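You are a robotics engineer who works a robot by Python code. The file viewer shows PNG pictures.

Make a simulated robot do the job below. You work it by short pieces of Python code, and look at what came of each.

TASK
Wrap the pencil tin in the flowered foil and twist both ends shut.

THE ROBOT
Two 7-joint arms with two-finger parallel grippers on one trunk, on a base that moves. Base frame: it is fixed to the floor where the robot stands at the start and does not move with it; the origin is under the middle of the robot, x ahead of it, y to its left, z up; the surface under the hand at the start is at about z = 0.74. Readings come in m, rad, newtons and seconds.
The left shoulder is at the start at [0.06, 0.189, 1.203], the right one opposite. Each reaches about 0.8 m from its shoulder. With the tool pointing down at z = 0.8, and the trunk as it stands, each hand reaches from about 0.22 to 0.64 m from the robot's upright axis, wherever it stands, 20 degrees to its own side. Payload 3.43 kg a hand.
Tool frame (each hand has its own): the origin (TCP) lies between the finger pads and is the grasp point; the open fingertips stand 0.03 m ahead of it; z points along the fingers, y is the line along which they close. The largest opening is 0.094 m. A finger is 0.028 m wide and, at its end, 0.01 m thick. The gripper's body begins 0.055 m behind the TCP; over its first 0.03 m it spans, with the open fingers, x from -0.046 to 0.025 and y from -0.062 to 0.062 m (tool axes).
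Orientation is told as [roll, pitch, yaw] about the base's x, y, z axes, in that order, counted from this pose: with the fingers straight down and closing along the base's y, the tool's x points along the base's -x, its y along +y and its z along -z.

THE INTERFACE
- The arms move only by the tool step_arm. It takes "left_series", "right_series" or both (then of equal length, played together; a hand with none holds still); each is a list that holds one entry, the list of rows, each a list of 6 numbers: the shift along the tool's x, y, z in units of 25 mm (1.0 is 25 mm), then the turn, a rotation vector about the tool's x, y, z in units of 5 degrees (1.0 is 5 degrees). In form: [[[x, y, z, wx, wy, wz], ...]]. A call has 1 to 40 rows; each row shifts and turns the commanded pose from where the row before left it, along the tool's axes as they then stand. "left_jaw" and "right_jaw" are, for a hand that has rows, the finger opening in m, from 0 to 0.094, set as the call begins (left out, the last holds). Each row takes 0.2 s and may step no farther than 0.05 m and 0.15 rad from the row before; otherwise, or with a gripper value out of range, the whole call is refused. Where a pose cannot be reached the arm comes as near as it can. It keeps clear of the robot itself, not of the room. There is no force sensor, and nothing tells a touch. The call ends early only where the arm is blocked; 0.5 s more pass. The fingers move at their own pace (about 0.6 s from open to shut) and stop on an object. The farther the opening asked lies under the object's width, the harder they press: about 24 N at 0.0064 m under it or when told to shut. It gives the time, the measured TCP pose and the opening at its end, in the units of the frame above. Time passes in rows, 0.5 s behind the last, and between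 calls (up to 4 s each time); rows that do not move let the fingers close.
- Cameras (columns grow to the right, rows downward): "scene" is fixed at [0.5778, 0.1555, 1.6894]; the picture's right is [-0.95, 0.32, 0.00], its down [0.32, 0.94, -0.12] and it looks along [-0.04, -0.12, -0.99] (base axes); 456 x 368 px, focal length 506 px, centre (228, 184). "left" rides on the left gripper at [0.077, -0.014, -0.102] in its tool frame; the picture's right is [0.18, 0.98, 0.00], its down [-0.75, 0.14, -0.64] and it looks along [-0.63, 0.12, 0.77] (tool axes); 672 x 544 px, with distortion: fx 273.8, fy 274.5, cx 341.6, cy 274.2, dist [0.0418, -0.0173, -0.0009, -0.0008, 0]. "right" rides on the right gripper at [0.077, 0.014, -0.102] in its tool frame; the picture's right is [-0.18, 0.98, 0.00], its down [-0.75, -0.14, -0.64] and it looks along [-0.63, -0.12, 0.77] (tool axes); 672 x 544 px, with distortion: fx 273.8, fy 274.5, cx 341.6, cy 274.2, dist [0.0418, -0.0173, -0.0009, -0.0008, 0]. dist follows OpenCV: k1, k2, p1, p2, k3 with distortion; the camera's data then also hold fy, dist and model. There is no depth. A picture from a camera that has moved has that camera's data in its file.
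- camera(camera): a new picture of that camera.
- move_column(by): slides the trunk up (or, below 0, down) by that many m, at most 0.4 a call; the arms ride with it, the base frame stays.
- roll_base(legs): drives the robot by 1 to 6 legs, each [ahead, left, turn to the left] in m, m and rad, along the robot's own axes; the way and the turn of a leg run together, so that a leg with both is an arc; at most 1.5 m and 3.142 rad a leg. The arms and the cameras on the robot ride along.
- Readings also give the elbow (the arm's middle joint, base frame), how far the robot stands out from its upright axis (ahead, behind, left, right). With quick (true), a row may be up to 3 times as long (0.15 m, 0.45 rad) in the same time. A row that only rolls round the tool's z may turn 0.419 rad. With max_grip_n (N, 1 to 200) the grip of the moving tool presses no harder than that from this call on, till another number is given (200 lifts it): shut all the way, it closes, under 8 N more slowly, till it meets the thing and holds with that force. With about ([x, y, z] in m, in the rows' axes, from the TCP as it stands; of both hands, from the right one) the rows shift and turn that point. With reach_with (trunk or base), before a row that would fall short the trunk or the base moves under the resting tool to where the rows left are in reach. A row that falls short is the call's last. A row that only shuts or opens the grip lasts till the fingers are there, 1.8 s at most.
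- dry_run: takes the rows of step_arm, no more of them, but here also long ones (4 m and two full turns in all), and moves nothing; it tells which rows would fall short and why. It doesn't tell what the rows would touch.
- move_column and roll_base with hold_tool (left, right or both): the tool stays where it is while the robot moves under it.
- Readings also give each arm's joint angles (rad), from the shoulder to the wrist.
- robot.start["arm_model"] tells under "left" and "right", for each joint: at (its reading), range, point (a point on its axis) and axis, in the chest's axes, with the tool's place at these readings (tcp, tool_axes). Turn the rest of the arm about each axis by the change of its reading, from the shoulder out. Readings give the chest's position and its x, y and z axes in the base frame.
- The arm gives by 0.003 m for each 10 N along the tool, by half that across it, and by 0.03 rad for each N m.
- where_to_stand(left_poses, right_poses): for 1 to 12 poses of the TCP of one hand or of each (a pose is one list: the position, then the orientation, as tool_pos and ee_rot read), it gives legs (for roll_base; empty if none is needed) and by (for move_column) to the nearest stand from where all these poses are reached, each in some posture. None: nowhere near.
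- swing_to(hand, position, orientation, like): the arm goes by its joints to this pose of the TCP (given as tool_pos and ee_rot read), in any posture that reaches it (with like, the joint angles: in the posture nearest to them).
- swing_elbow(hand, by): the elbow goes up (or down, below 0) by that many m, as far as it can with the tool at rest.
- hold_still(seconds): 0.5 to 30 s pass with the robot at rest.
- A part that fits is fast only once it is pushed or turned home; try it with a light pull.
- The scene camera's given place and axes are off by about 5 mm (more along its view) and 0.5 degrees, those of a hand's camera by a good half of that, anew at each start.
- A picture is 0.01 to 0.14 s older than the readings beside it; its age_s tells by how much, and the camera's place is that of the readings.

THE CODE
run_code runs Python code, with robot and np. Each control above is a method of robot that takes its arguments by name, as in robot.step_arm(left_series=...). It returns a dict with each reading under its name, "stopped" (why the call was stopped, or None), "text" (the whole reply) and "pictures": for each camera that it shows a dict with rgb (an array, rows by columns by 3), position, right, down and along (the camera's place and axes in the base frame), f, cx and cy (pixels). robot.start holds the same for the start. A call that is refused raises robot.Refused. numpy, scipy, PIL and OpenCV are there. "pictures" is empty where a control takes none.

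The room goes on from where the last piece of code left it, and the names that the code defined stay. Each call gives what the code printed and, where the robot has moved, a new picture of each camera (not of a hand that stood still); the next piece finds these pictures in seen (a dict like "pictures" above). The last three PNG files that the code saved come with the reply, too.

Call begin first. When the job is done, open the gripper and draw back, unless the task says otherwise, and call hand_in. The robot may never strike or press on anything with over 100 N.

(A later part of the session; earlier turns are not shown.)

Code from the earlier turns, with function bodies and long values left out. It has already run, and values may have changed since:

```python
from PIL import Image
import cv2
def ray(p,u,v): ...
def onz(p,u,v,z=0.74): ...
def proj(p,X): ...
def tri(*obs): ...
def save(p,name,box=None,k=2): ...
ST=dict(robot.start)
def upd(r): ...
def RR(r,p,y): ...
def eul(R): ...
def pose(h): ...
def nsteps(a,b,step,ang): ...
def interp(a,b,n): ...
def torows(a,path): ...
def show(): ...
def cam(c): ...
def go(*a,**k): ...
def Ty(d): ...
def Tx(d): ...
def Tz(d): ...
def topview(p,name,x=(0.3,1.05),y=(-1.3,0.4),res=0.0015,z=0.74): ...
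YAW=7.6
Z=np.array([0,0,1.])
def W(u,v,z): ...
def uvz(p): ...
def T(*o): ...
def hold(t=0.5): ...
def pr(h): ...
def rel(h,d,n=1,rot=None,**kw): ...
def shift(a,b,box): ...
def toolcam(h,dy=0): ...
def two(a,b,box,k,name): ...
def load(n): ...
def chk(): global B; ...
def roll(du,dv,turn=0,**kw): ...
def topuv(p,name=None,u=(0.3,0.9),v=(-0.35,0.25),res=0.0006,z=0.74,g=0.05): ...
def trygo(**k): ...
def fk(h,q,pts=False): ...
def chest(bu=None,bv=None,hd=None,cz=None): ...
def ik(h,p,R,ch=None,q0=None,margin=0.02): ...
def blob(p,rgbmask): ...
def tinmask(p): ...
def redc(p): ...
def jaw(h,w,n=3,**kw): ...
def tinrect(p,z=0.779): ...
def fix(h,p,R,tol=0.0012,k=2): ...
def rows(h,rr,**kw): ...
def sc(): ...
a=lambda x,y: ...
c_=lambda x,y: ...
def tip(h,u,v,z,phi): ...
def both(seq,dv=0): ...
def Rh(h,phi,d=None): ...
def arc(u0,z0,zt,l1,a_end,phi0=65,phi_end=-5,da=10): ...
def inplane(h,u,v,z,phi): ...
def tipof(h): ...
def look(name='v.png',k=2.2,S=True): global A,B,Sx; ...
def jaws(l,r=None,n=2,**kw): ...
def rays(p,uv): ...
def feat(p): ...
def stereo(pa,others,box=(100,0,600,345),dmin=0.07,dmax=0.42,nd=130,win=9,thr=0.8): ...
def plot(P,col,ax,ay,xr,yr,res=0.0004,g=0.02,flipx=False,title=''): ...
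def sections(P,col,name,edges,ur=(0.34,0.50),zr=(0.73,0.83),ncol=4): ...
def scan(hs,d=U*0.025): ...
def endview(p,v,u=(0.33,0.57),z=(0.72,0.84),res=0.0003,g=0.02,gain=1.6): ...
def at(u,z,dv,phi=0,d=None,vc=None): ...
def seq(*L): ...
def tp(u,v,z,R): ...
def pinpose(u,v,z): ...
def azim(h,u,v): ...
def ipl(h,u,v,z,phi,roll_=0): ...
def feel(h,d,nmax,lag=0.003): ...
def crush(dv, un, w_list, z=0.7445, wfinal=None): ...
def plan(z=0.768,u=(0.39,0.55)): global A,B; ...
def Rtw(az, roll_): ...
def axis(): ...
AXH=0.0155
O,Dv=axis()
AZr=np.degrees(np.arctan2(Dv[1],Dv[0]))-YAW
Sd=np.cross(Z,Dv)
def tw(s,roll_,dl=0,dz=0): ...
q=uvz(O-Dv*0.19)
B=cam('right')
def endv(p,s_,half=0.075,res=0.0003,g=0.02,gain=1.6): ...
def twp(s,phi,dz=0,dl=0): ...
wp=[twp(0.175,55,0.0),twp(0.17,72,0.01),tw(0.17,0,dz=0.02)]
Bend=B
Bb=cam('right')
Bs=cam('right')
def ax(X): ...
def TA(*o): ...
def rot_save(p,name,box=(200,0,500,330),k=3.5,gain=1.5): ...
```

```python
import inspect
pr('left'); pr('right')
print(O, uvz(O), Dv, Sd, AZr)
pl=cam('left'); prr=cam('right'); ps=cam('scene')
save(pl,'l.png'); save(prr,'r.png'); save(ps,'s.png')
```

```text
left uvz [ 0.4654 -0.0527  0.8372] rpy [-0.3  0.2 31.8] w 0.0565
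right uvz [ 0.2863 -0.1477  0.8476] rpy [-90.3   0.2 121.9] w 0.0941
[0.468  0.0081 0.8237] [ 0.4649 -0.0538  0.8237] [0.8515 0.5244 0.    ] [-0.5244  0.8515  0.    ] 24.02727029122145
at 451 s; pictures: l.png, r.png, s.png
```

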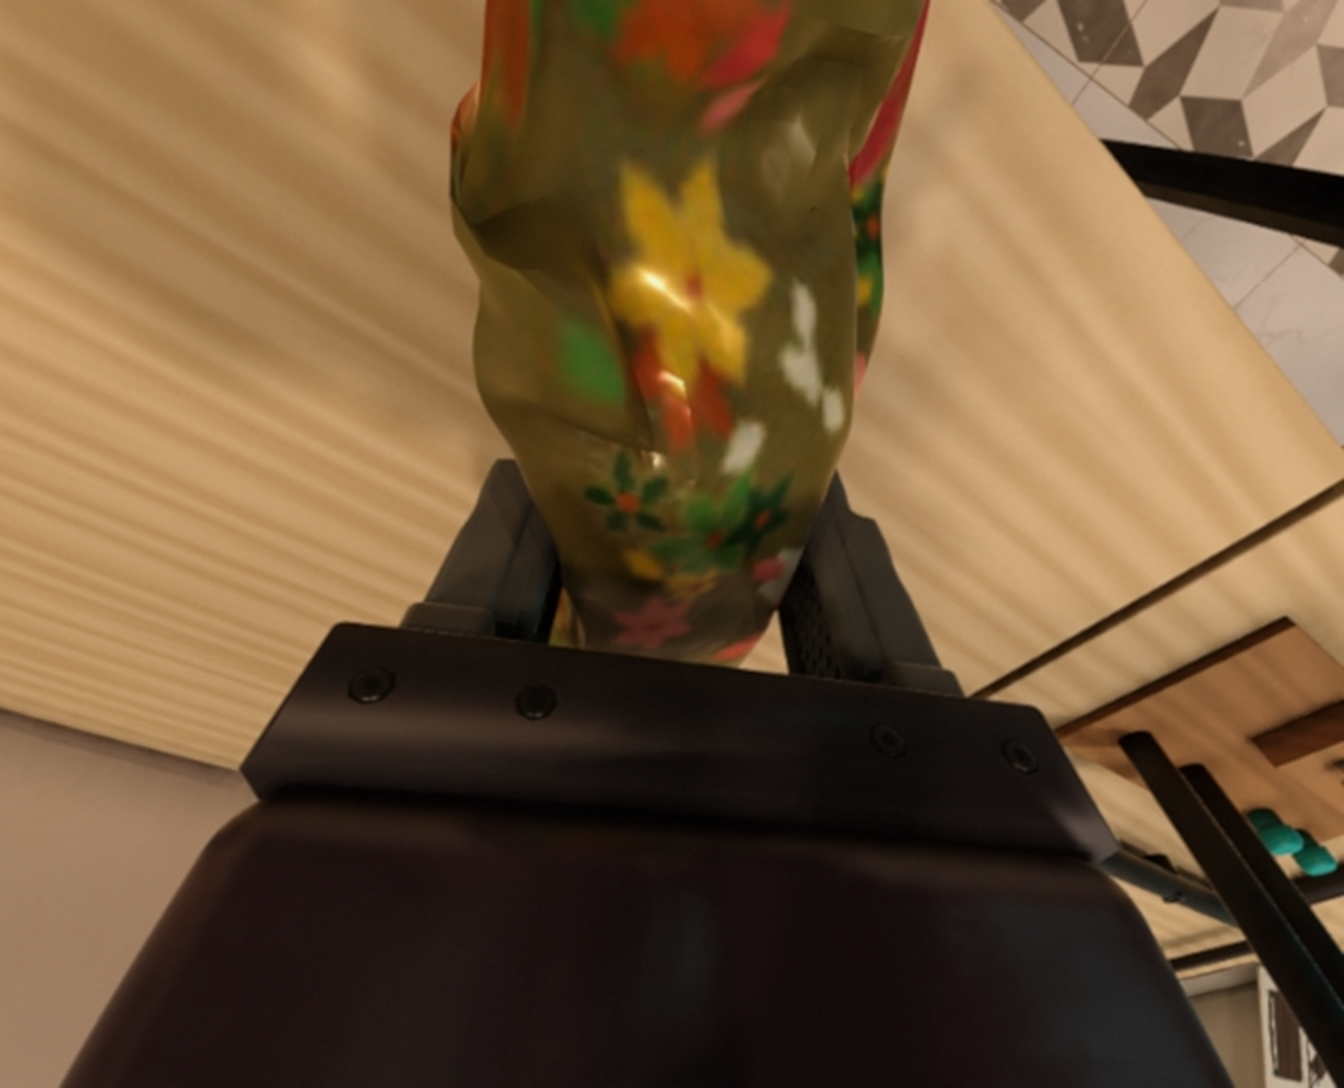

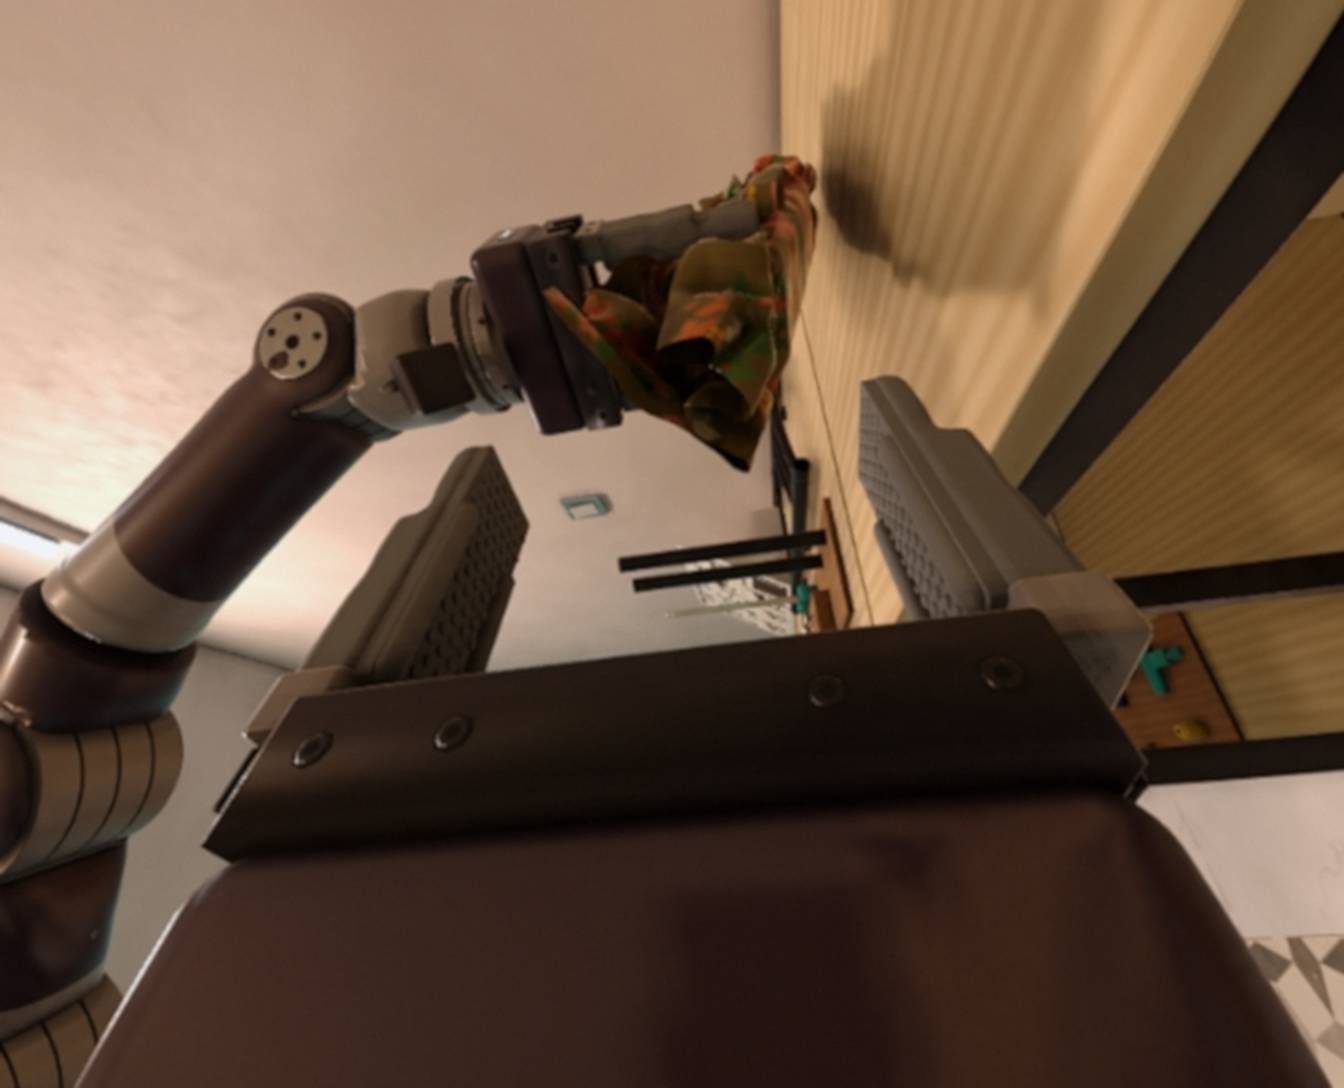

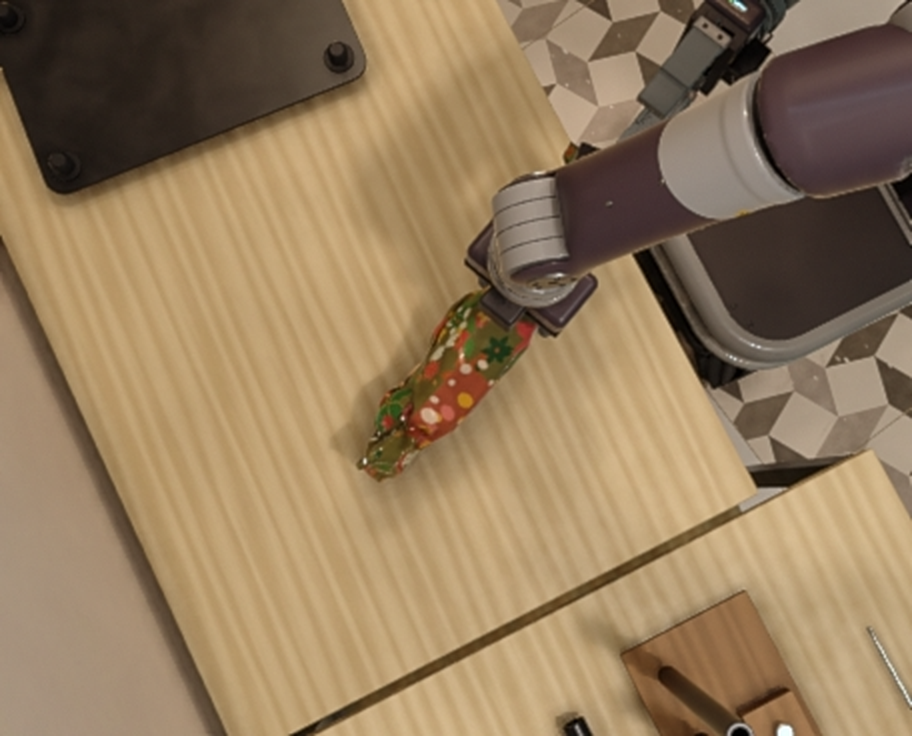

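```python
trygo(right=tw(0.125,-90,dz=0.026,dl=-0.014),step=0.015)
B=cam('right'); rot_save(B,'r1.png',box=(180,20,520,320),k=3)
trygo(right=tw(0.09,-90,dz=0.026,dl=-0.014),step=0.012)
B=cam('right'); rot_save(B,'r2.png',box=(180,20,520,320),k=3)
pr('right'); print(np.degrees(ST['right_joint_angles']).round(0) if 'right_joint_angles' in ST else [k for k in ST.keys()])
```

```text
every row is in reach
every row is in reach
  off right [ 0.0001 -0.0008 -0.0036] 0.4
right uvz [ 0.361  -0.1163  0.8461] rpy [-89.9  -0.2 121.9] w 0.0941
['stopped', 'text', 'clock', 'left_tool_pos', 'left_ee_rot', 'left_gripper_width', 'left_joint angles', 'left_elbow', 'right_tool_pos', 'right_ee_rot', 'right_gripper_width', 'right_joint angles', 'right_elbow', 'trunk travel left (down, up)', 'robot x, y, heading', 'stands out', 'chest position', 'chest axes', 'pictures', 'arm_model', "left joints allow a turn about the tool's z of", "right joints allow a turn about the tool's z of", 'left hand out of reach, approached as far as the arm can', 'right hand out of reach, approached as far as the arm can', 'stopped in row 12 (right hand)']
at 454 s; pictures: scene, right, r1.png, r2.png
```

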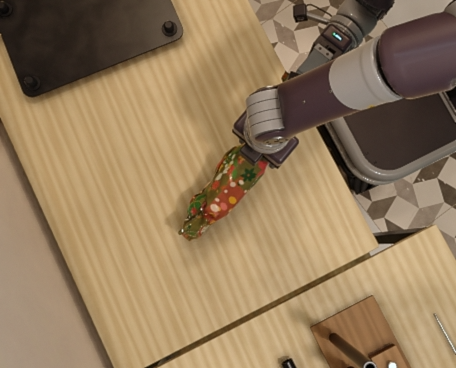

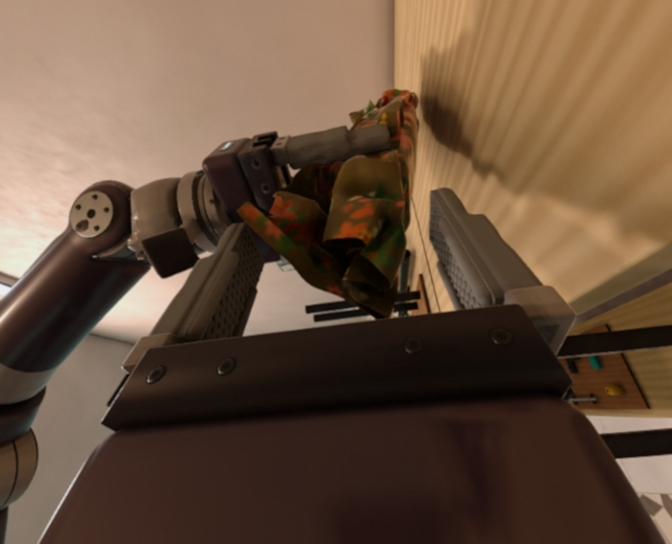

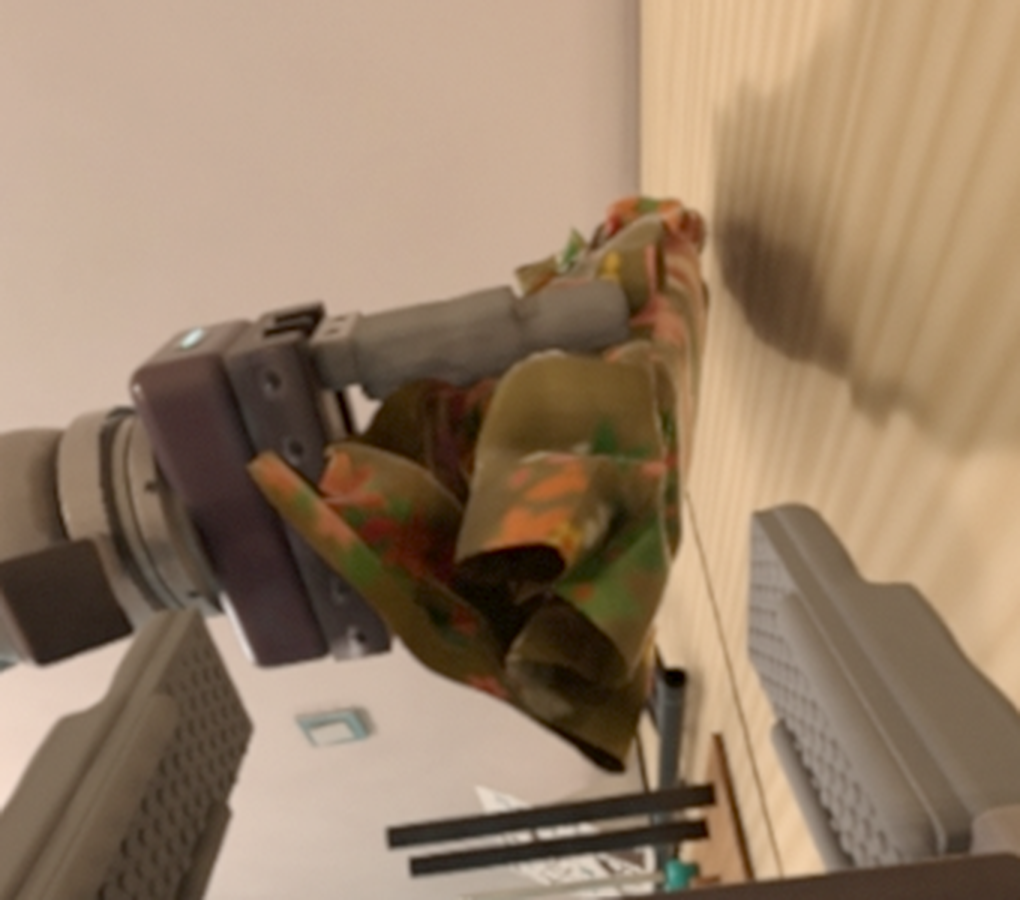

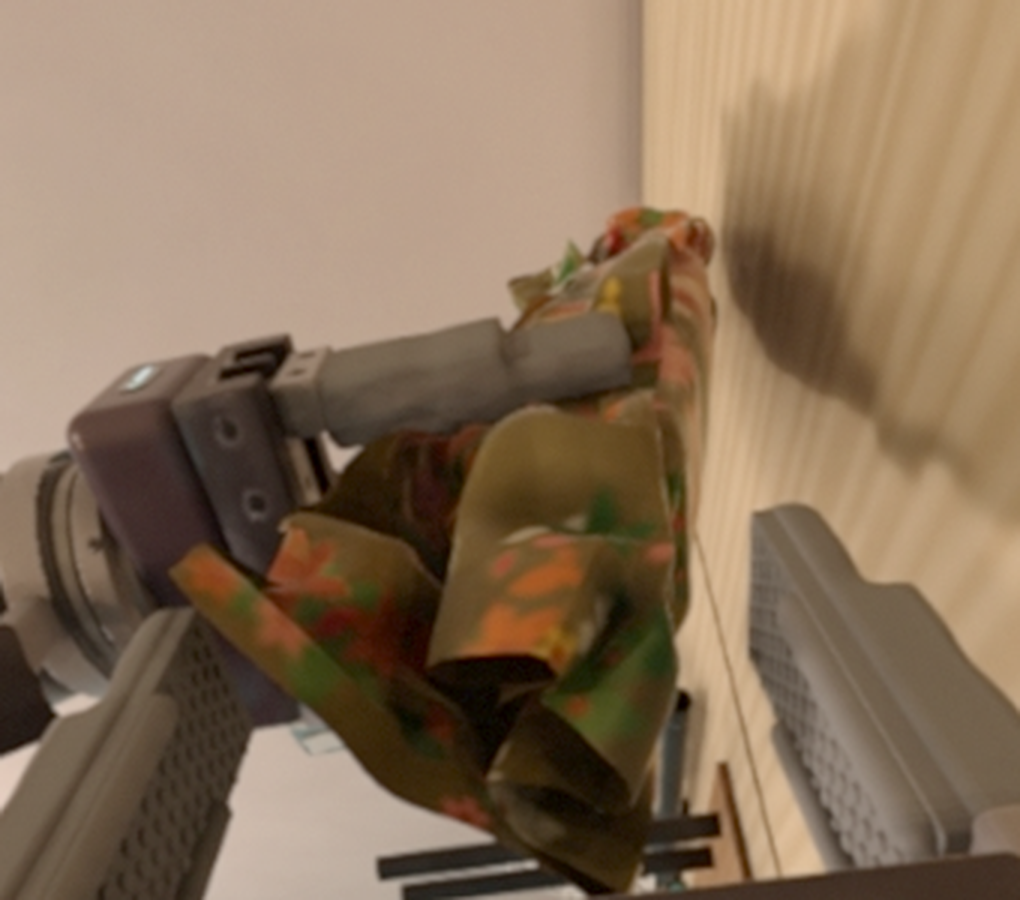

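```python
def rimg(p,box=(180,20,520,340),k=2.0,gain=1.5):
    im=(255*(p['rgb']/255.)**(1/gain)).astype(np.uint8); im=Image.fromarray(im).crop(box); return im.resize((int(im.width*k),int(im.height*k)),Image.LANCZOS)
def strip(ims,name,nc=None):
    nc=nc or len(ims); w,h=ims[0].size; nr=-(-len(ims)//nc)
    o=Image.new('RGB',(w*nc,h*nr))
    for i,m in enumerate(ims): o.paste(m,((i%nc)*w,(i//nc)*h))
    o.save(name)
ims=[]
go(right=tw(0.088,-90,dz=0.022,dl=-0.014),rj=0.07,n=2); ims.append(rimg(cam('right')))
go(right=tw(0.088,-90,dz=0.017,dl=-0.014),rj=0.05,n=2); ims.append(rimg(cam('right')))
go(right=tw(0.088,-90,dz=0.011,dl=-0.014),rj=0.034,n=2); ims.append(rimg(cam('right')))
strip(ims,'r.png'); pr('right'); print(np.degrees(ST['right_joint angles']).round(0), ST["right joints allow a turn about the tool's z of"])
```

```text
right uvz [ 0.3632 -0.115   0.836 ] rpy [-90.   -0.3 121.4] w 0.0344
[-21.  69.  77.  43.  -2. -98. -90.] [4.538, -1.396]
at 456 s; pictures: scene, right
```

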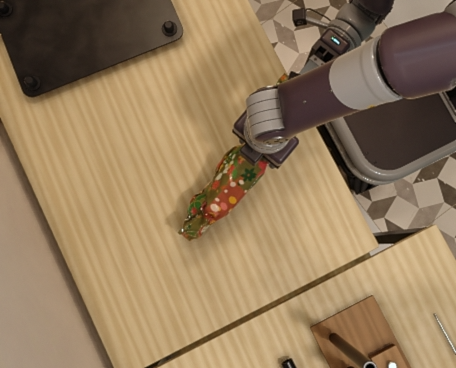

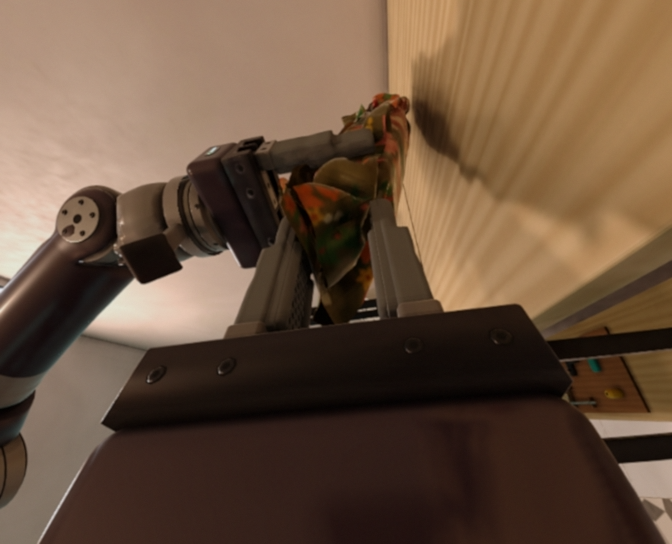

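```python
strip(ims,'r_close.png')
B=cam('right'); rot_save(B,'r2.png',box=(220,80,460,340),k=4)
```

```text
at 456 s; pictures: r2.png
```

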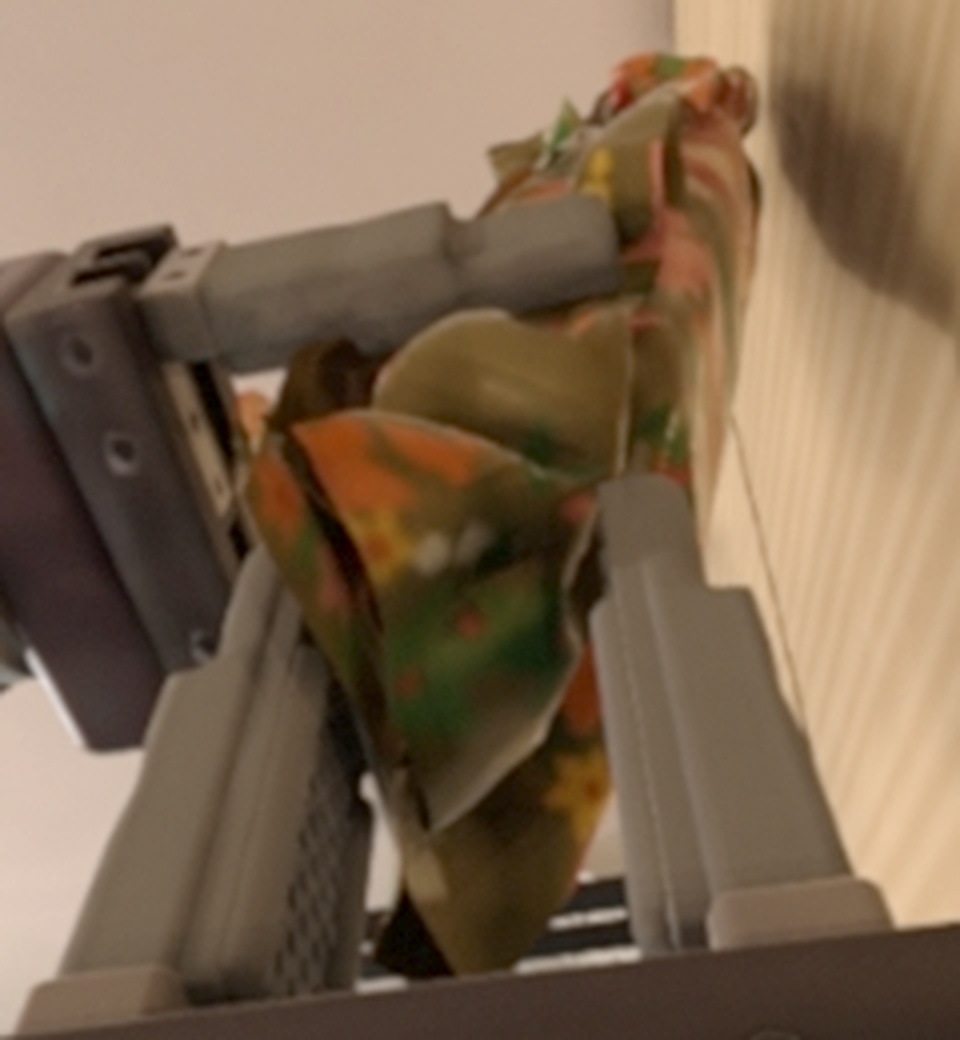

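```python
def strip(ims,name,nc=None,maxw=1500):
    nc=nc or len(ims); w,h=ims[0].size; nr=-(-len(ims)//nc)
    o=Image.new('RGB',(w*nc,h*nr))
    for i,m in enumerate(ims): o.paste(m,((i%nc)*w,(i//nc)*h))
    if o.width>maxw: o=o.resize((maxw,int(o.height*maxw/o.width)),Image.LANCZOS)
    o.save(name)
ims=[]
go(right=tw(0.088,-60,dz=0.009,dl=-0.012),rj=0.034,n=5); ims.append(rimg(cam('right')))
go(right=tw(0.088,-30,dz=0.007,dl=-0.010),n=5); ims.append(rimg(cam('right')))
go(right=tw(0.088,0,dz=0.005,dl=-0.006),n=5); ims.append(rimg(cam('right')))
strip(ims,'r3.png'); pr('right'); print(np.degrees(ST['right_joint angles']).round(0), ST["right joints allow a turn about the tool's z of"])
```

```text
right uvz [ 0.3596 -0.1101  0.8289] rpy [104.1 -89.8 -72.4] w 0.0344
[-23.  72.  75.  42.  -1. -99.   0.] [2.967, -2.967]
at 460 s; pictures: scene, right, r3.png
```

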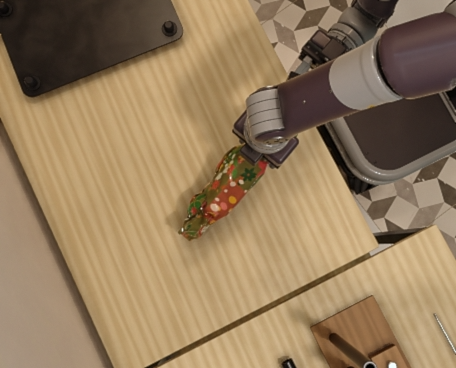

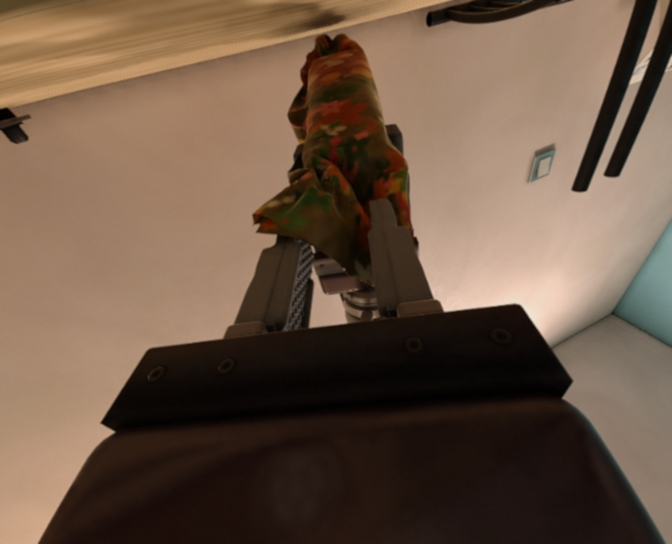

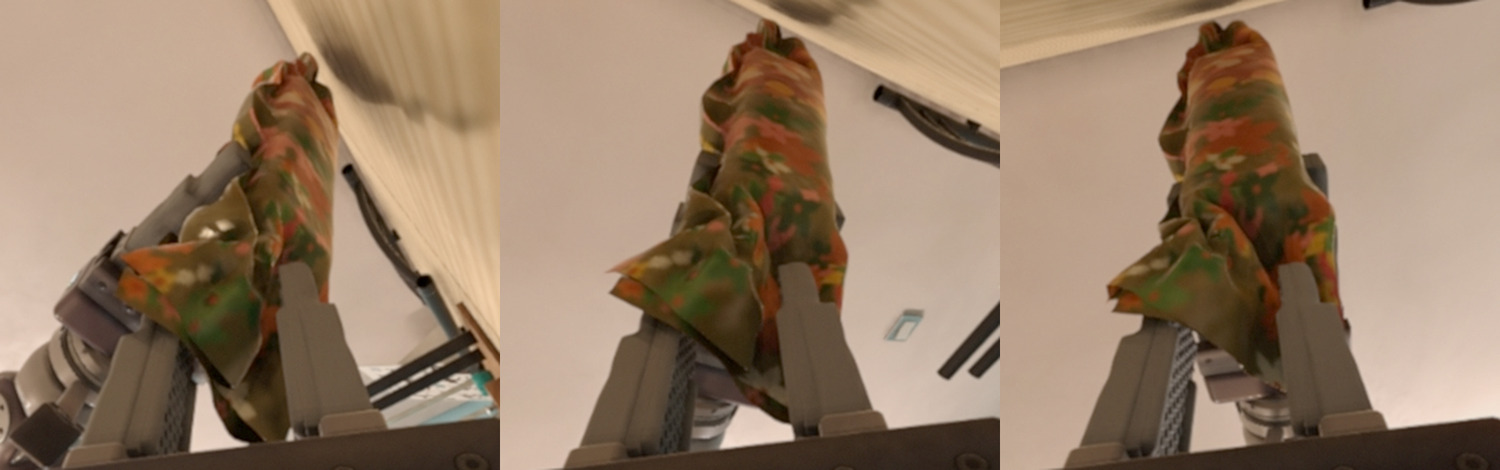

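```python
B1=cam('right')
go(right=tw(0.088,0,dz=0.005,dl=-0.006),rj=0.07,n=2)
go(right=tw(0.15,0,dz=0.012,dl=-0.006),step=0.02); jaw('right',0.094,1)
B2=cam('right')
go(right=tw(0.15,-60,dz=0.012,dl=-0.006),n=4)
B3=cam('right')
rot_save(B1,'b1.png',box=(200,0,500,330),k=3); rot_save(B2,'b2.png',box=(200,0,500,330),k=3); rot_save(B3,'b3.png',box=(200,0,500,330),k=3)
```

```text
at 464 s; pictures: scene, right, b1.png, b2.png, b3.png
```

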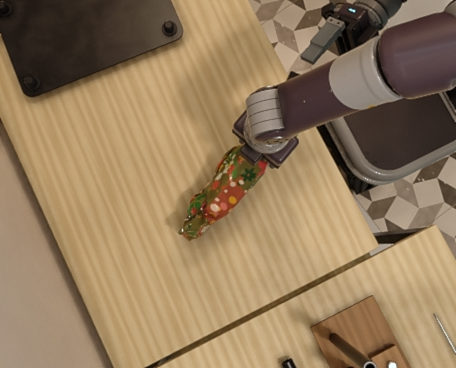

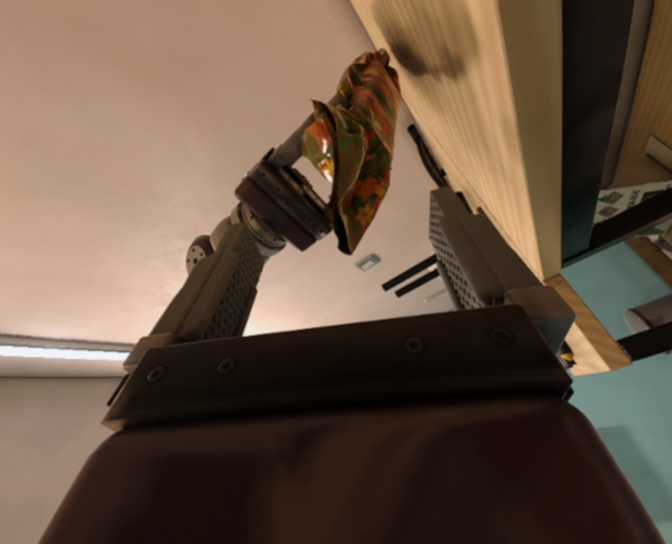

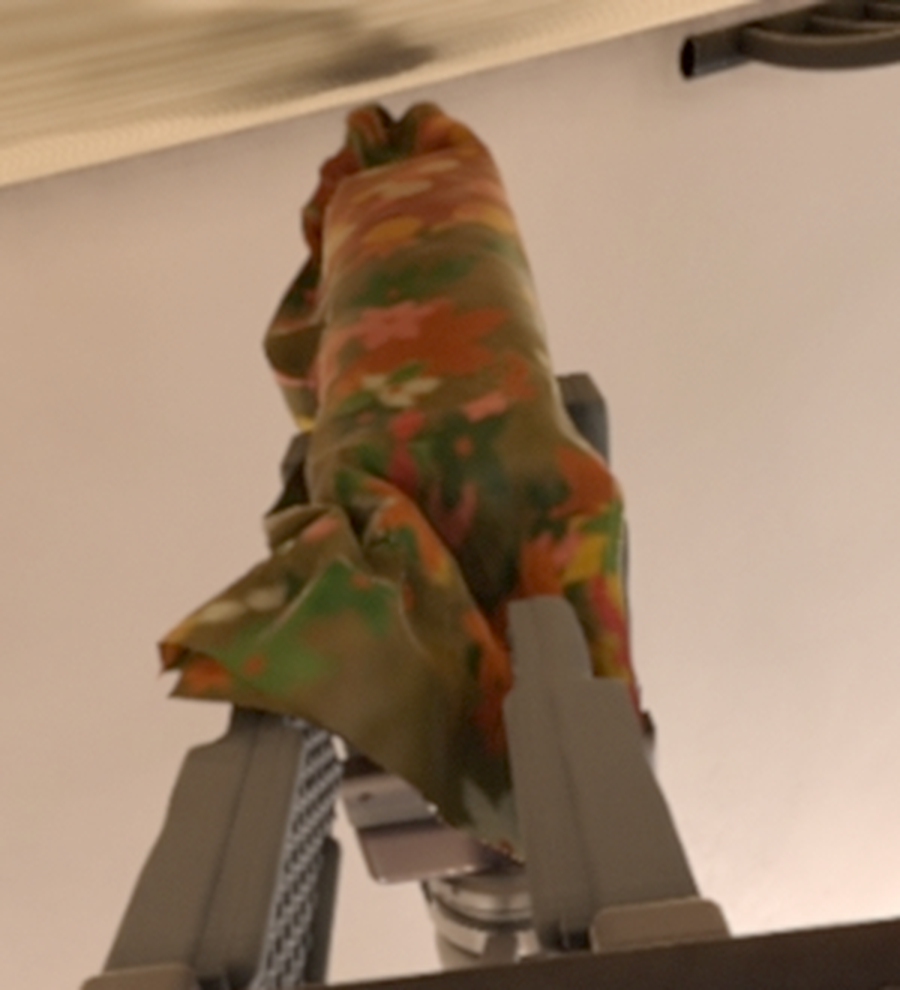

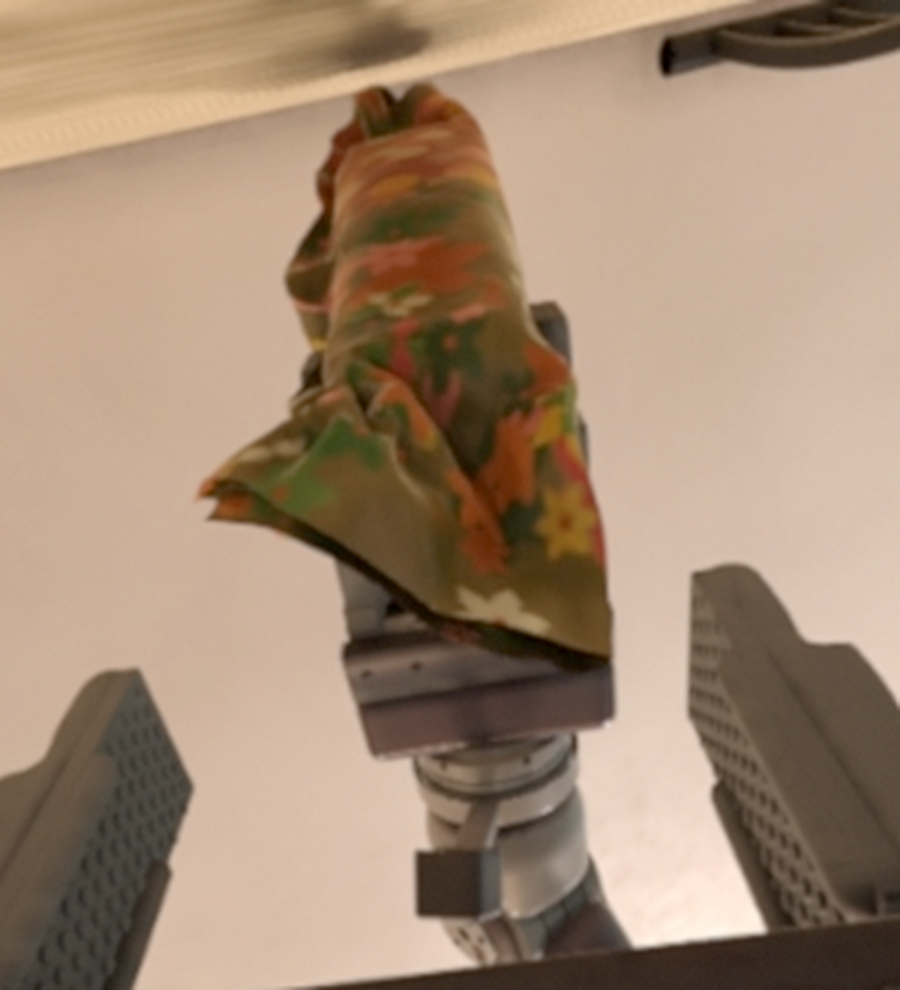

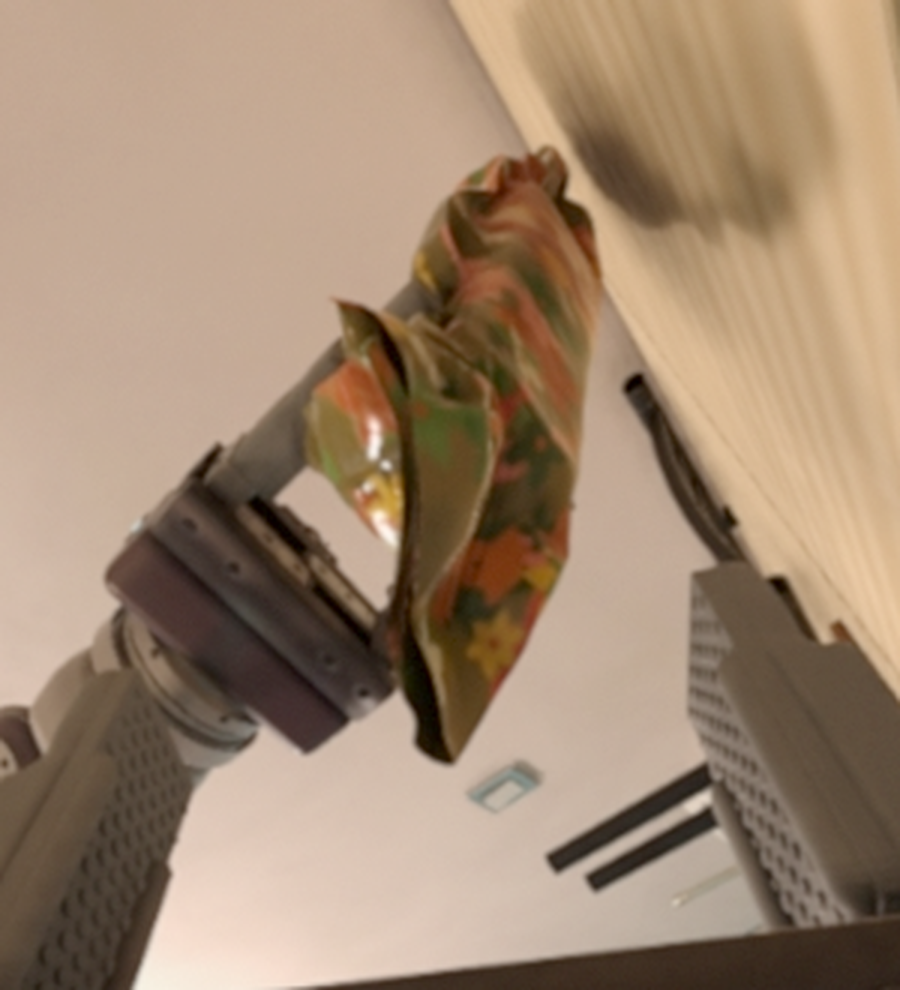

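```python
print('A',TA((B2,265.7,165),(B3,311,99.3)) if False else None)
def q(p,x,y,box=(200,0),k=3): return (p,box[0]+x/k,box[1]+y/k)
try:
    print('A',TA(q(B2,197,495),q(B3,333,298)))
    print('C',TA(q(B2,610,660),q(B3,452,763)))
    print('yellow',TA(q(B2,567,520),q(B3,492,645)))
except Exception as e: print(e)
```

```text
A None
A (array([ 0.0836, -0.0578, -0.0092]), [0.0005, 0.0005])
C (array([0.1119, 0.0316, 0.0338]), [0.0004, 0.0004])
yellow (array([0.0755, 0.0282, 0.015 ]), [0.0006, 0.0006])
at 464 s; pictures: none, as the robot has not moved
```

```python
ims=[]
go(right=tw(0.12,-66,dz=0.014,dl=-0.008),rj=0.075,step=0.015)
go(right=tw(0.076,-66,dz=0.014,dl=-0.008),step=0.012); ims.append(rimg(cam('right')))
go(right=tw(0.076,-66,dz=0.012,dl=-0.007),rj=0.035,n=2); ims.append(rimg(cam('right')))
go(right=tw(0.076,-66,dz=0.010,dl=-0.006),rj=0.015,n=2); ims.append(rimg(cam('right')))
strip(ims,'r3.png'); pr('right'); pr('left')
```

```text
right uvz [ 0.3696 -0.102   0.832 ] rpy [-89.6 -23.9 121.9] w 0.015
left uvz [ 0.4655 -0.0527  0.8372] rpy [-0.3  0.1 31.8] w 0.0565
at 468 s; pictures: scene, right, r3.png
```

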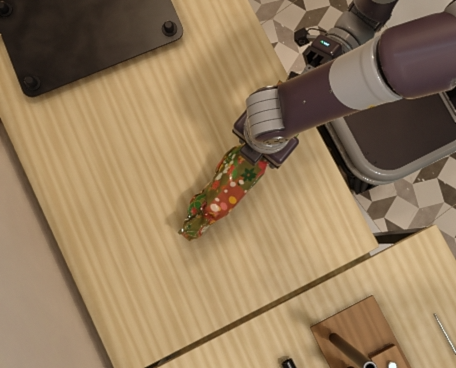

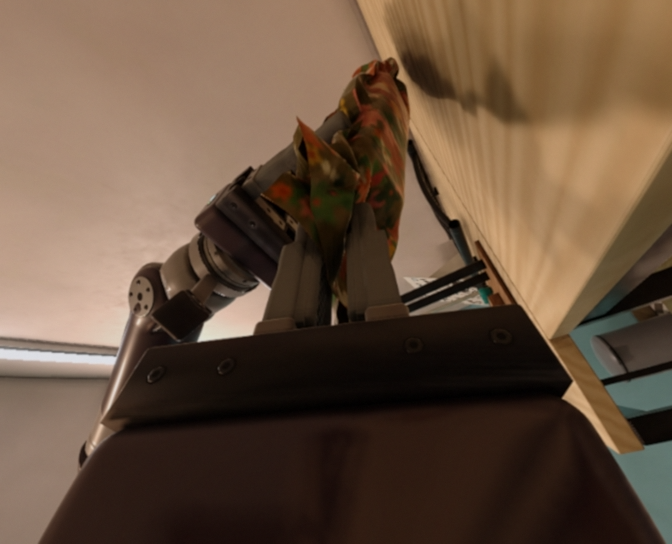

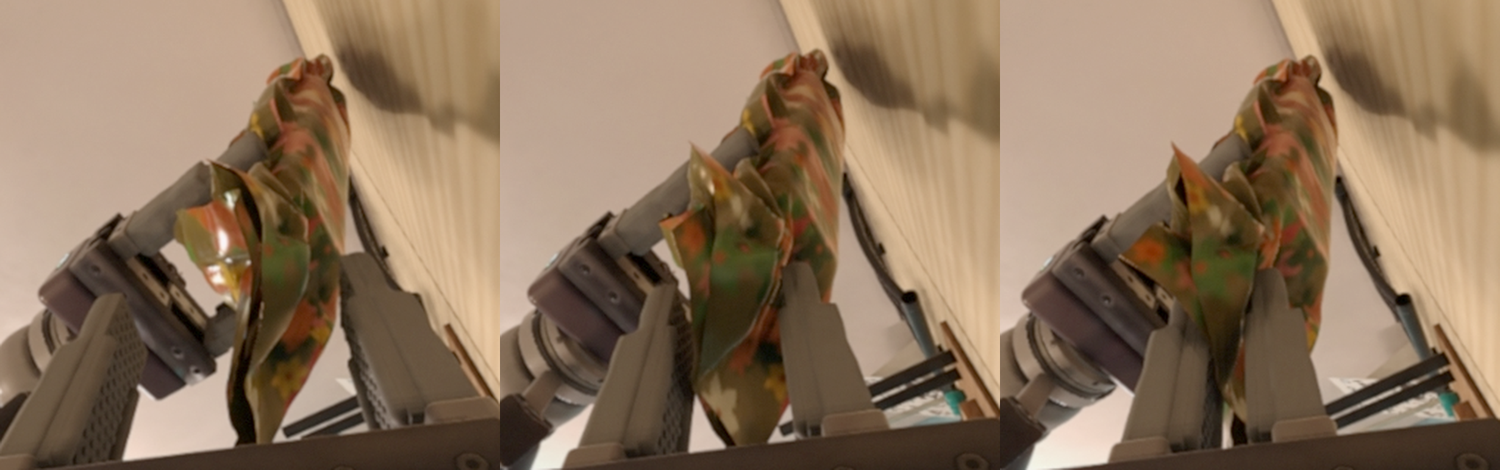

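```python
print('w',jaw('right',0.0,4))
L0=pose('left')
def stat(tag=''):
    p,R=pose('right'); pl,Rl_=pose('left')
    from scipy.spatial.transform import Rotation as Rot
    print(tag,'tip',ax(p+0.03*R[:,2]),'j7',round(np.degrees(ST['right_joint angles'][6]),1),'wR',ST['right_gripper_width'],'| left d',(ax(pl)-ax(L0[0])).round(4),np.degrees(Rot.from_matrix(Rl_@L0[1].T).as_rotvec()).round(2),'wL',ST['left_gripper_width'],'t',ST['clock'])
ims=[rimg(cam('right'))]; stat()
go(right=tw(0.075,-30,dz=0.006,dl=-0.003),n=5); ims.append(rimg(cam('right'))); stat()
go(right=tw(0.073,10,dz=0.002,dl=-0.001),n=5); ims.append(rimg(cam('right'))); stat()
strip(ims,'r3.png')
```

```text
w 0.0063
 tip [ 0.0765 -0.0057  0.0087] j7 -66.1 wR 0.0063 | left d [0. 0. 0.] [0. 0. 0.] wL 0.0565 t 473.5
 tip [ 0.0729 -0.0035  0.0064] j7 -29.8 wR 0.0063 | left d [0.     0.0001 0.0002] [0. 0. 0.] wL 0.0565 t 475.2
 tip [ 0.0732 -0.001   0.0021] j7 10.0 wR 0.0063 | left d [0.0002 0.     0.    ] [0. 0. 0.] wL 0.0565 t 476.7
at 477 s; pictures: scene, right, r3.png
```

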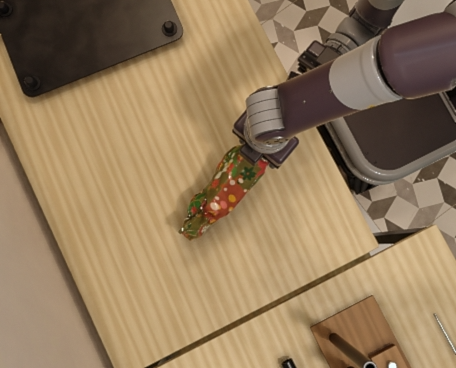

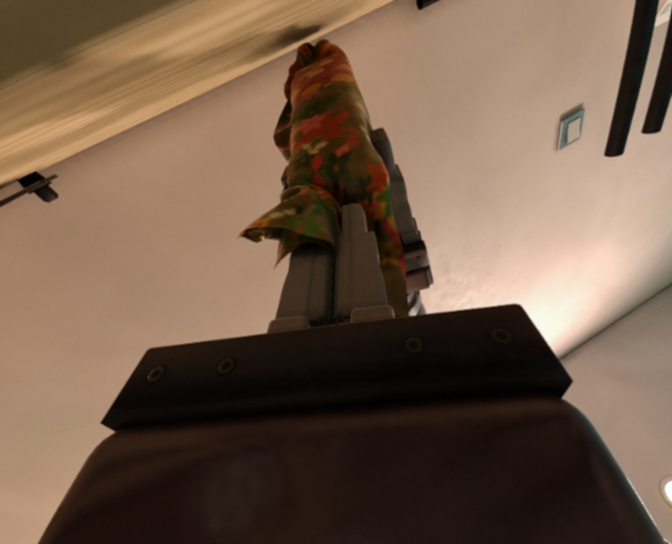

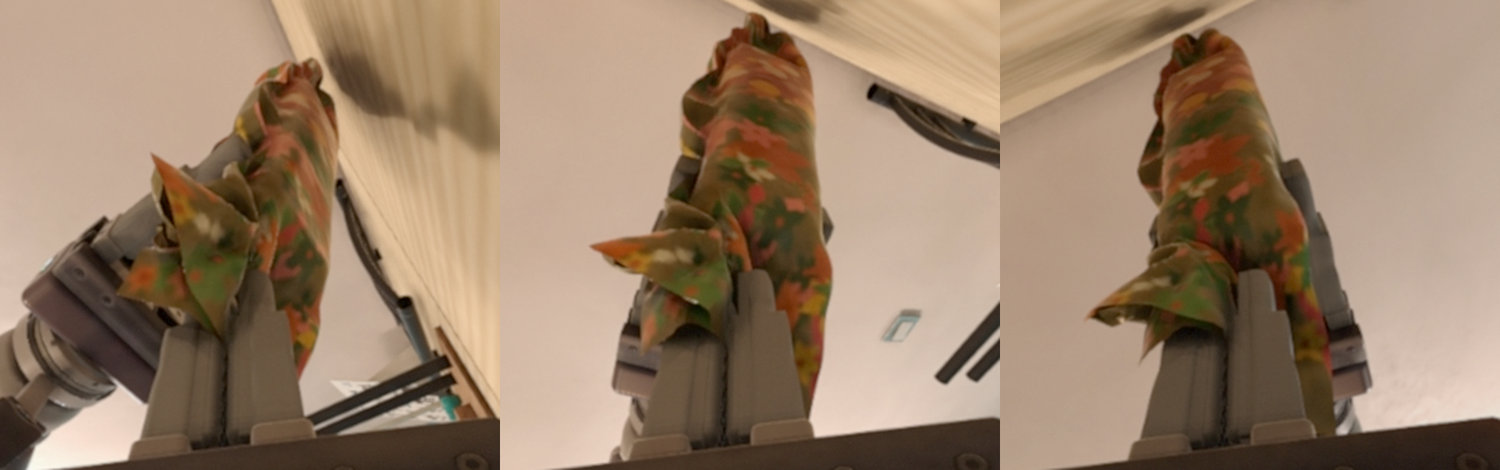

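```python
ims=[]
for s_,ro in [(0.072,50),(0.071,90),(0.070,130),(0.069,166)]:
    go(right=tw(s_,ro,dz=0.0,dl=0.0),n=5); ims.append(rimg(cam('right'))); stat()
strip(ims,'r3.png',nc=2)
A=cam('left'); rot_save(A,'l.png',box=(170,0,510,330),k=2.5)
```

```text
tip [0.0734 0.0004 0.0006] j7 50.3 wR 0.0063 | left d [ 0.0022 -0.0002  0.0004] [ 0.18  0.04 -0.12] wL 0.0565 t 482.3
 tip [ 0.0692  0.0015 -0.0004] j7 89.5 wR 0.0062 | left d [ 0.0026 -0.0001  0.0005] [-0.02  0.26  0.06] wL 0.0565 t 483.7
 tip [ 0.0697 -0.0013 -0.0014] j7 130.4 wR 0.0062 | left d [ 0.0022 -0.001   0.0008] [-0.07  0.43  0.17] wL 0.0565 t 485.0
 tip [ 0.0699 -0.0019  0.0017] j7 166.2 wR 0.0062 | left d [ 0.0018 -0.0013  0.0008] [-0.08  0.56 -0.06] wL 0.0565 t 486.5
at 487 s; pictures: scene, right, r3.png, l.png
```

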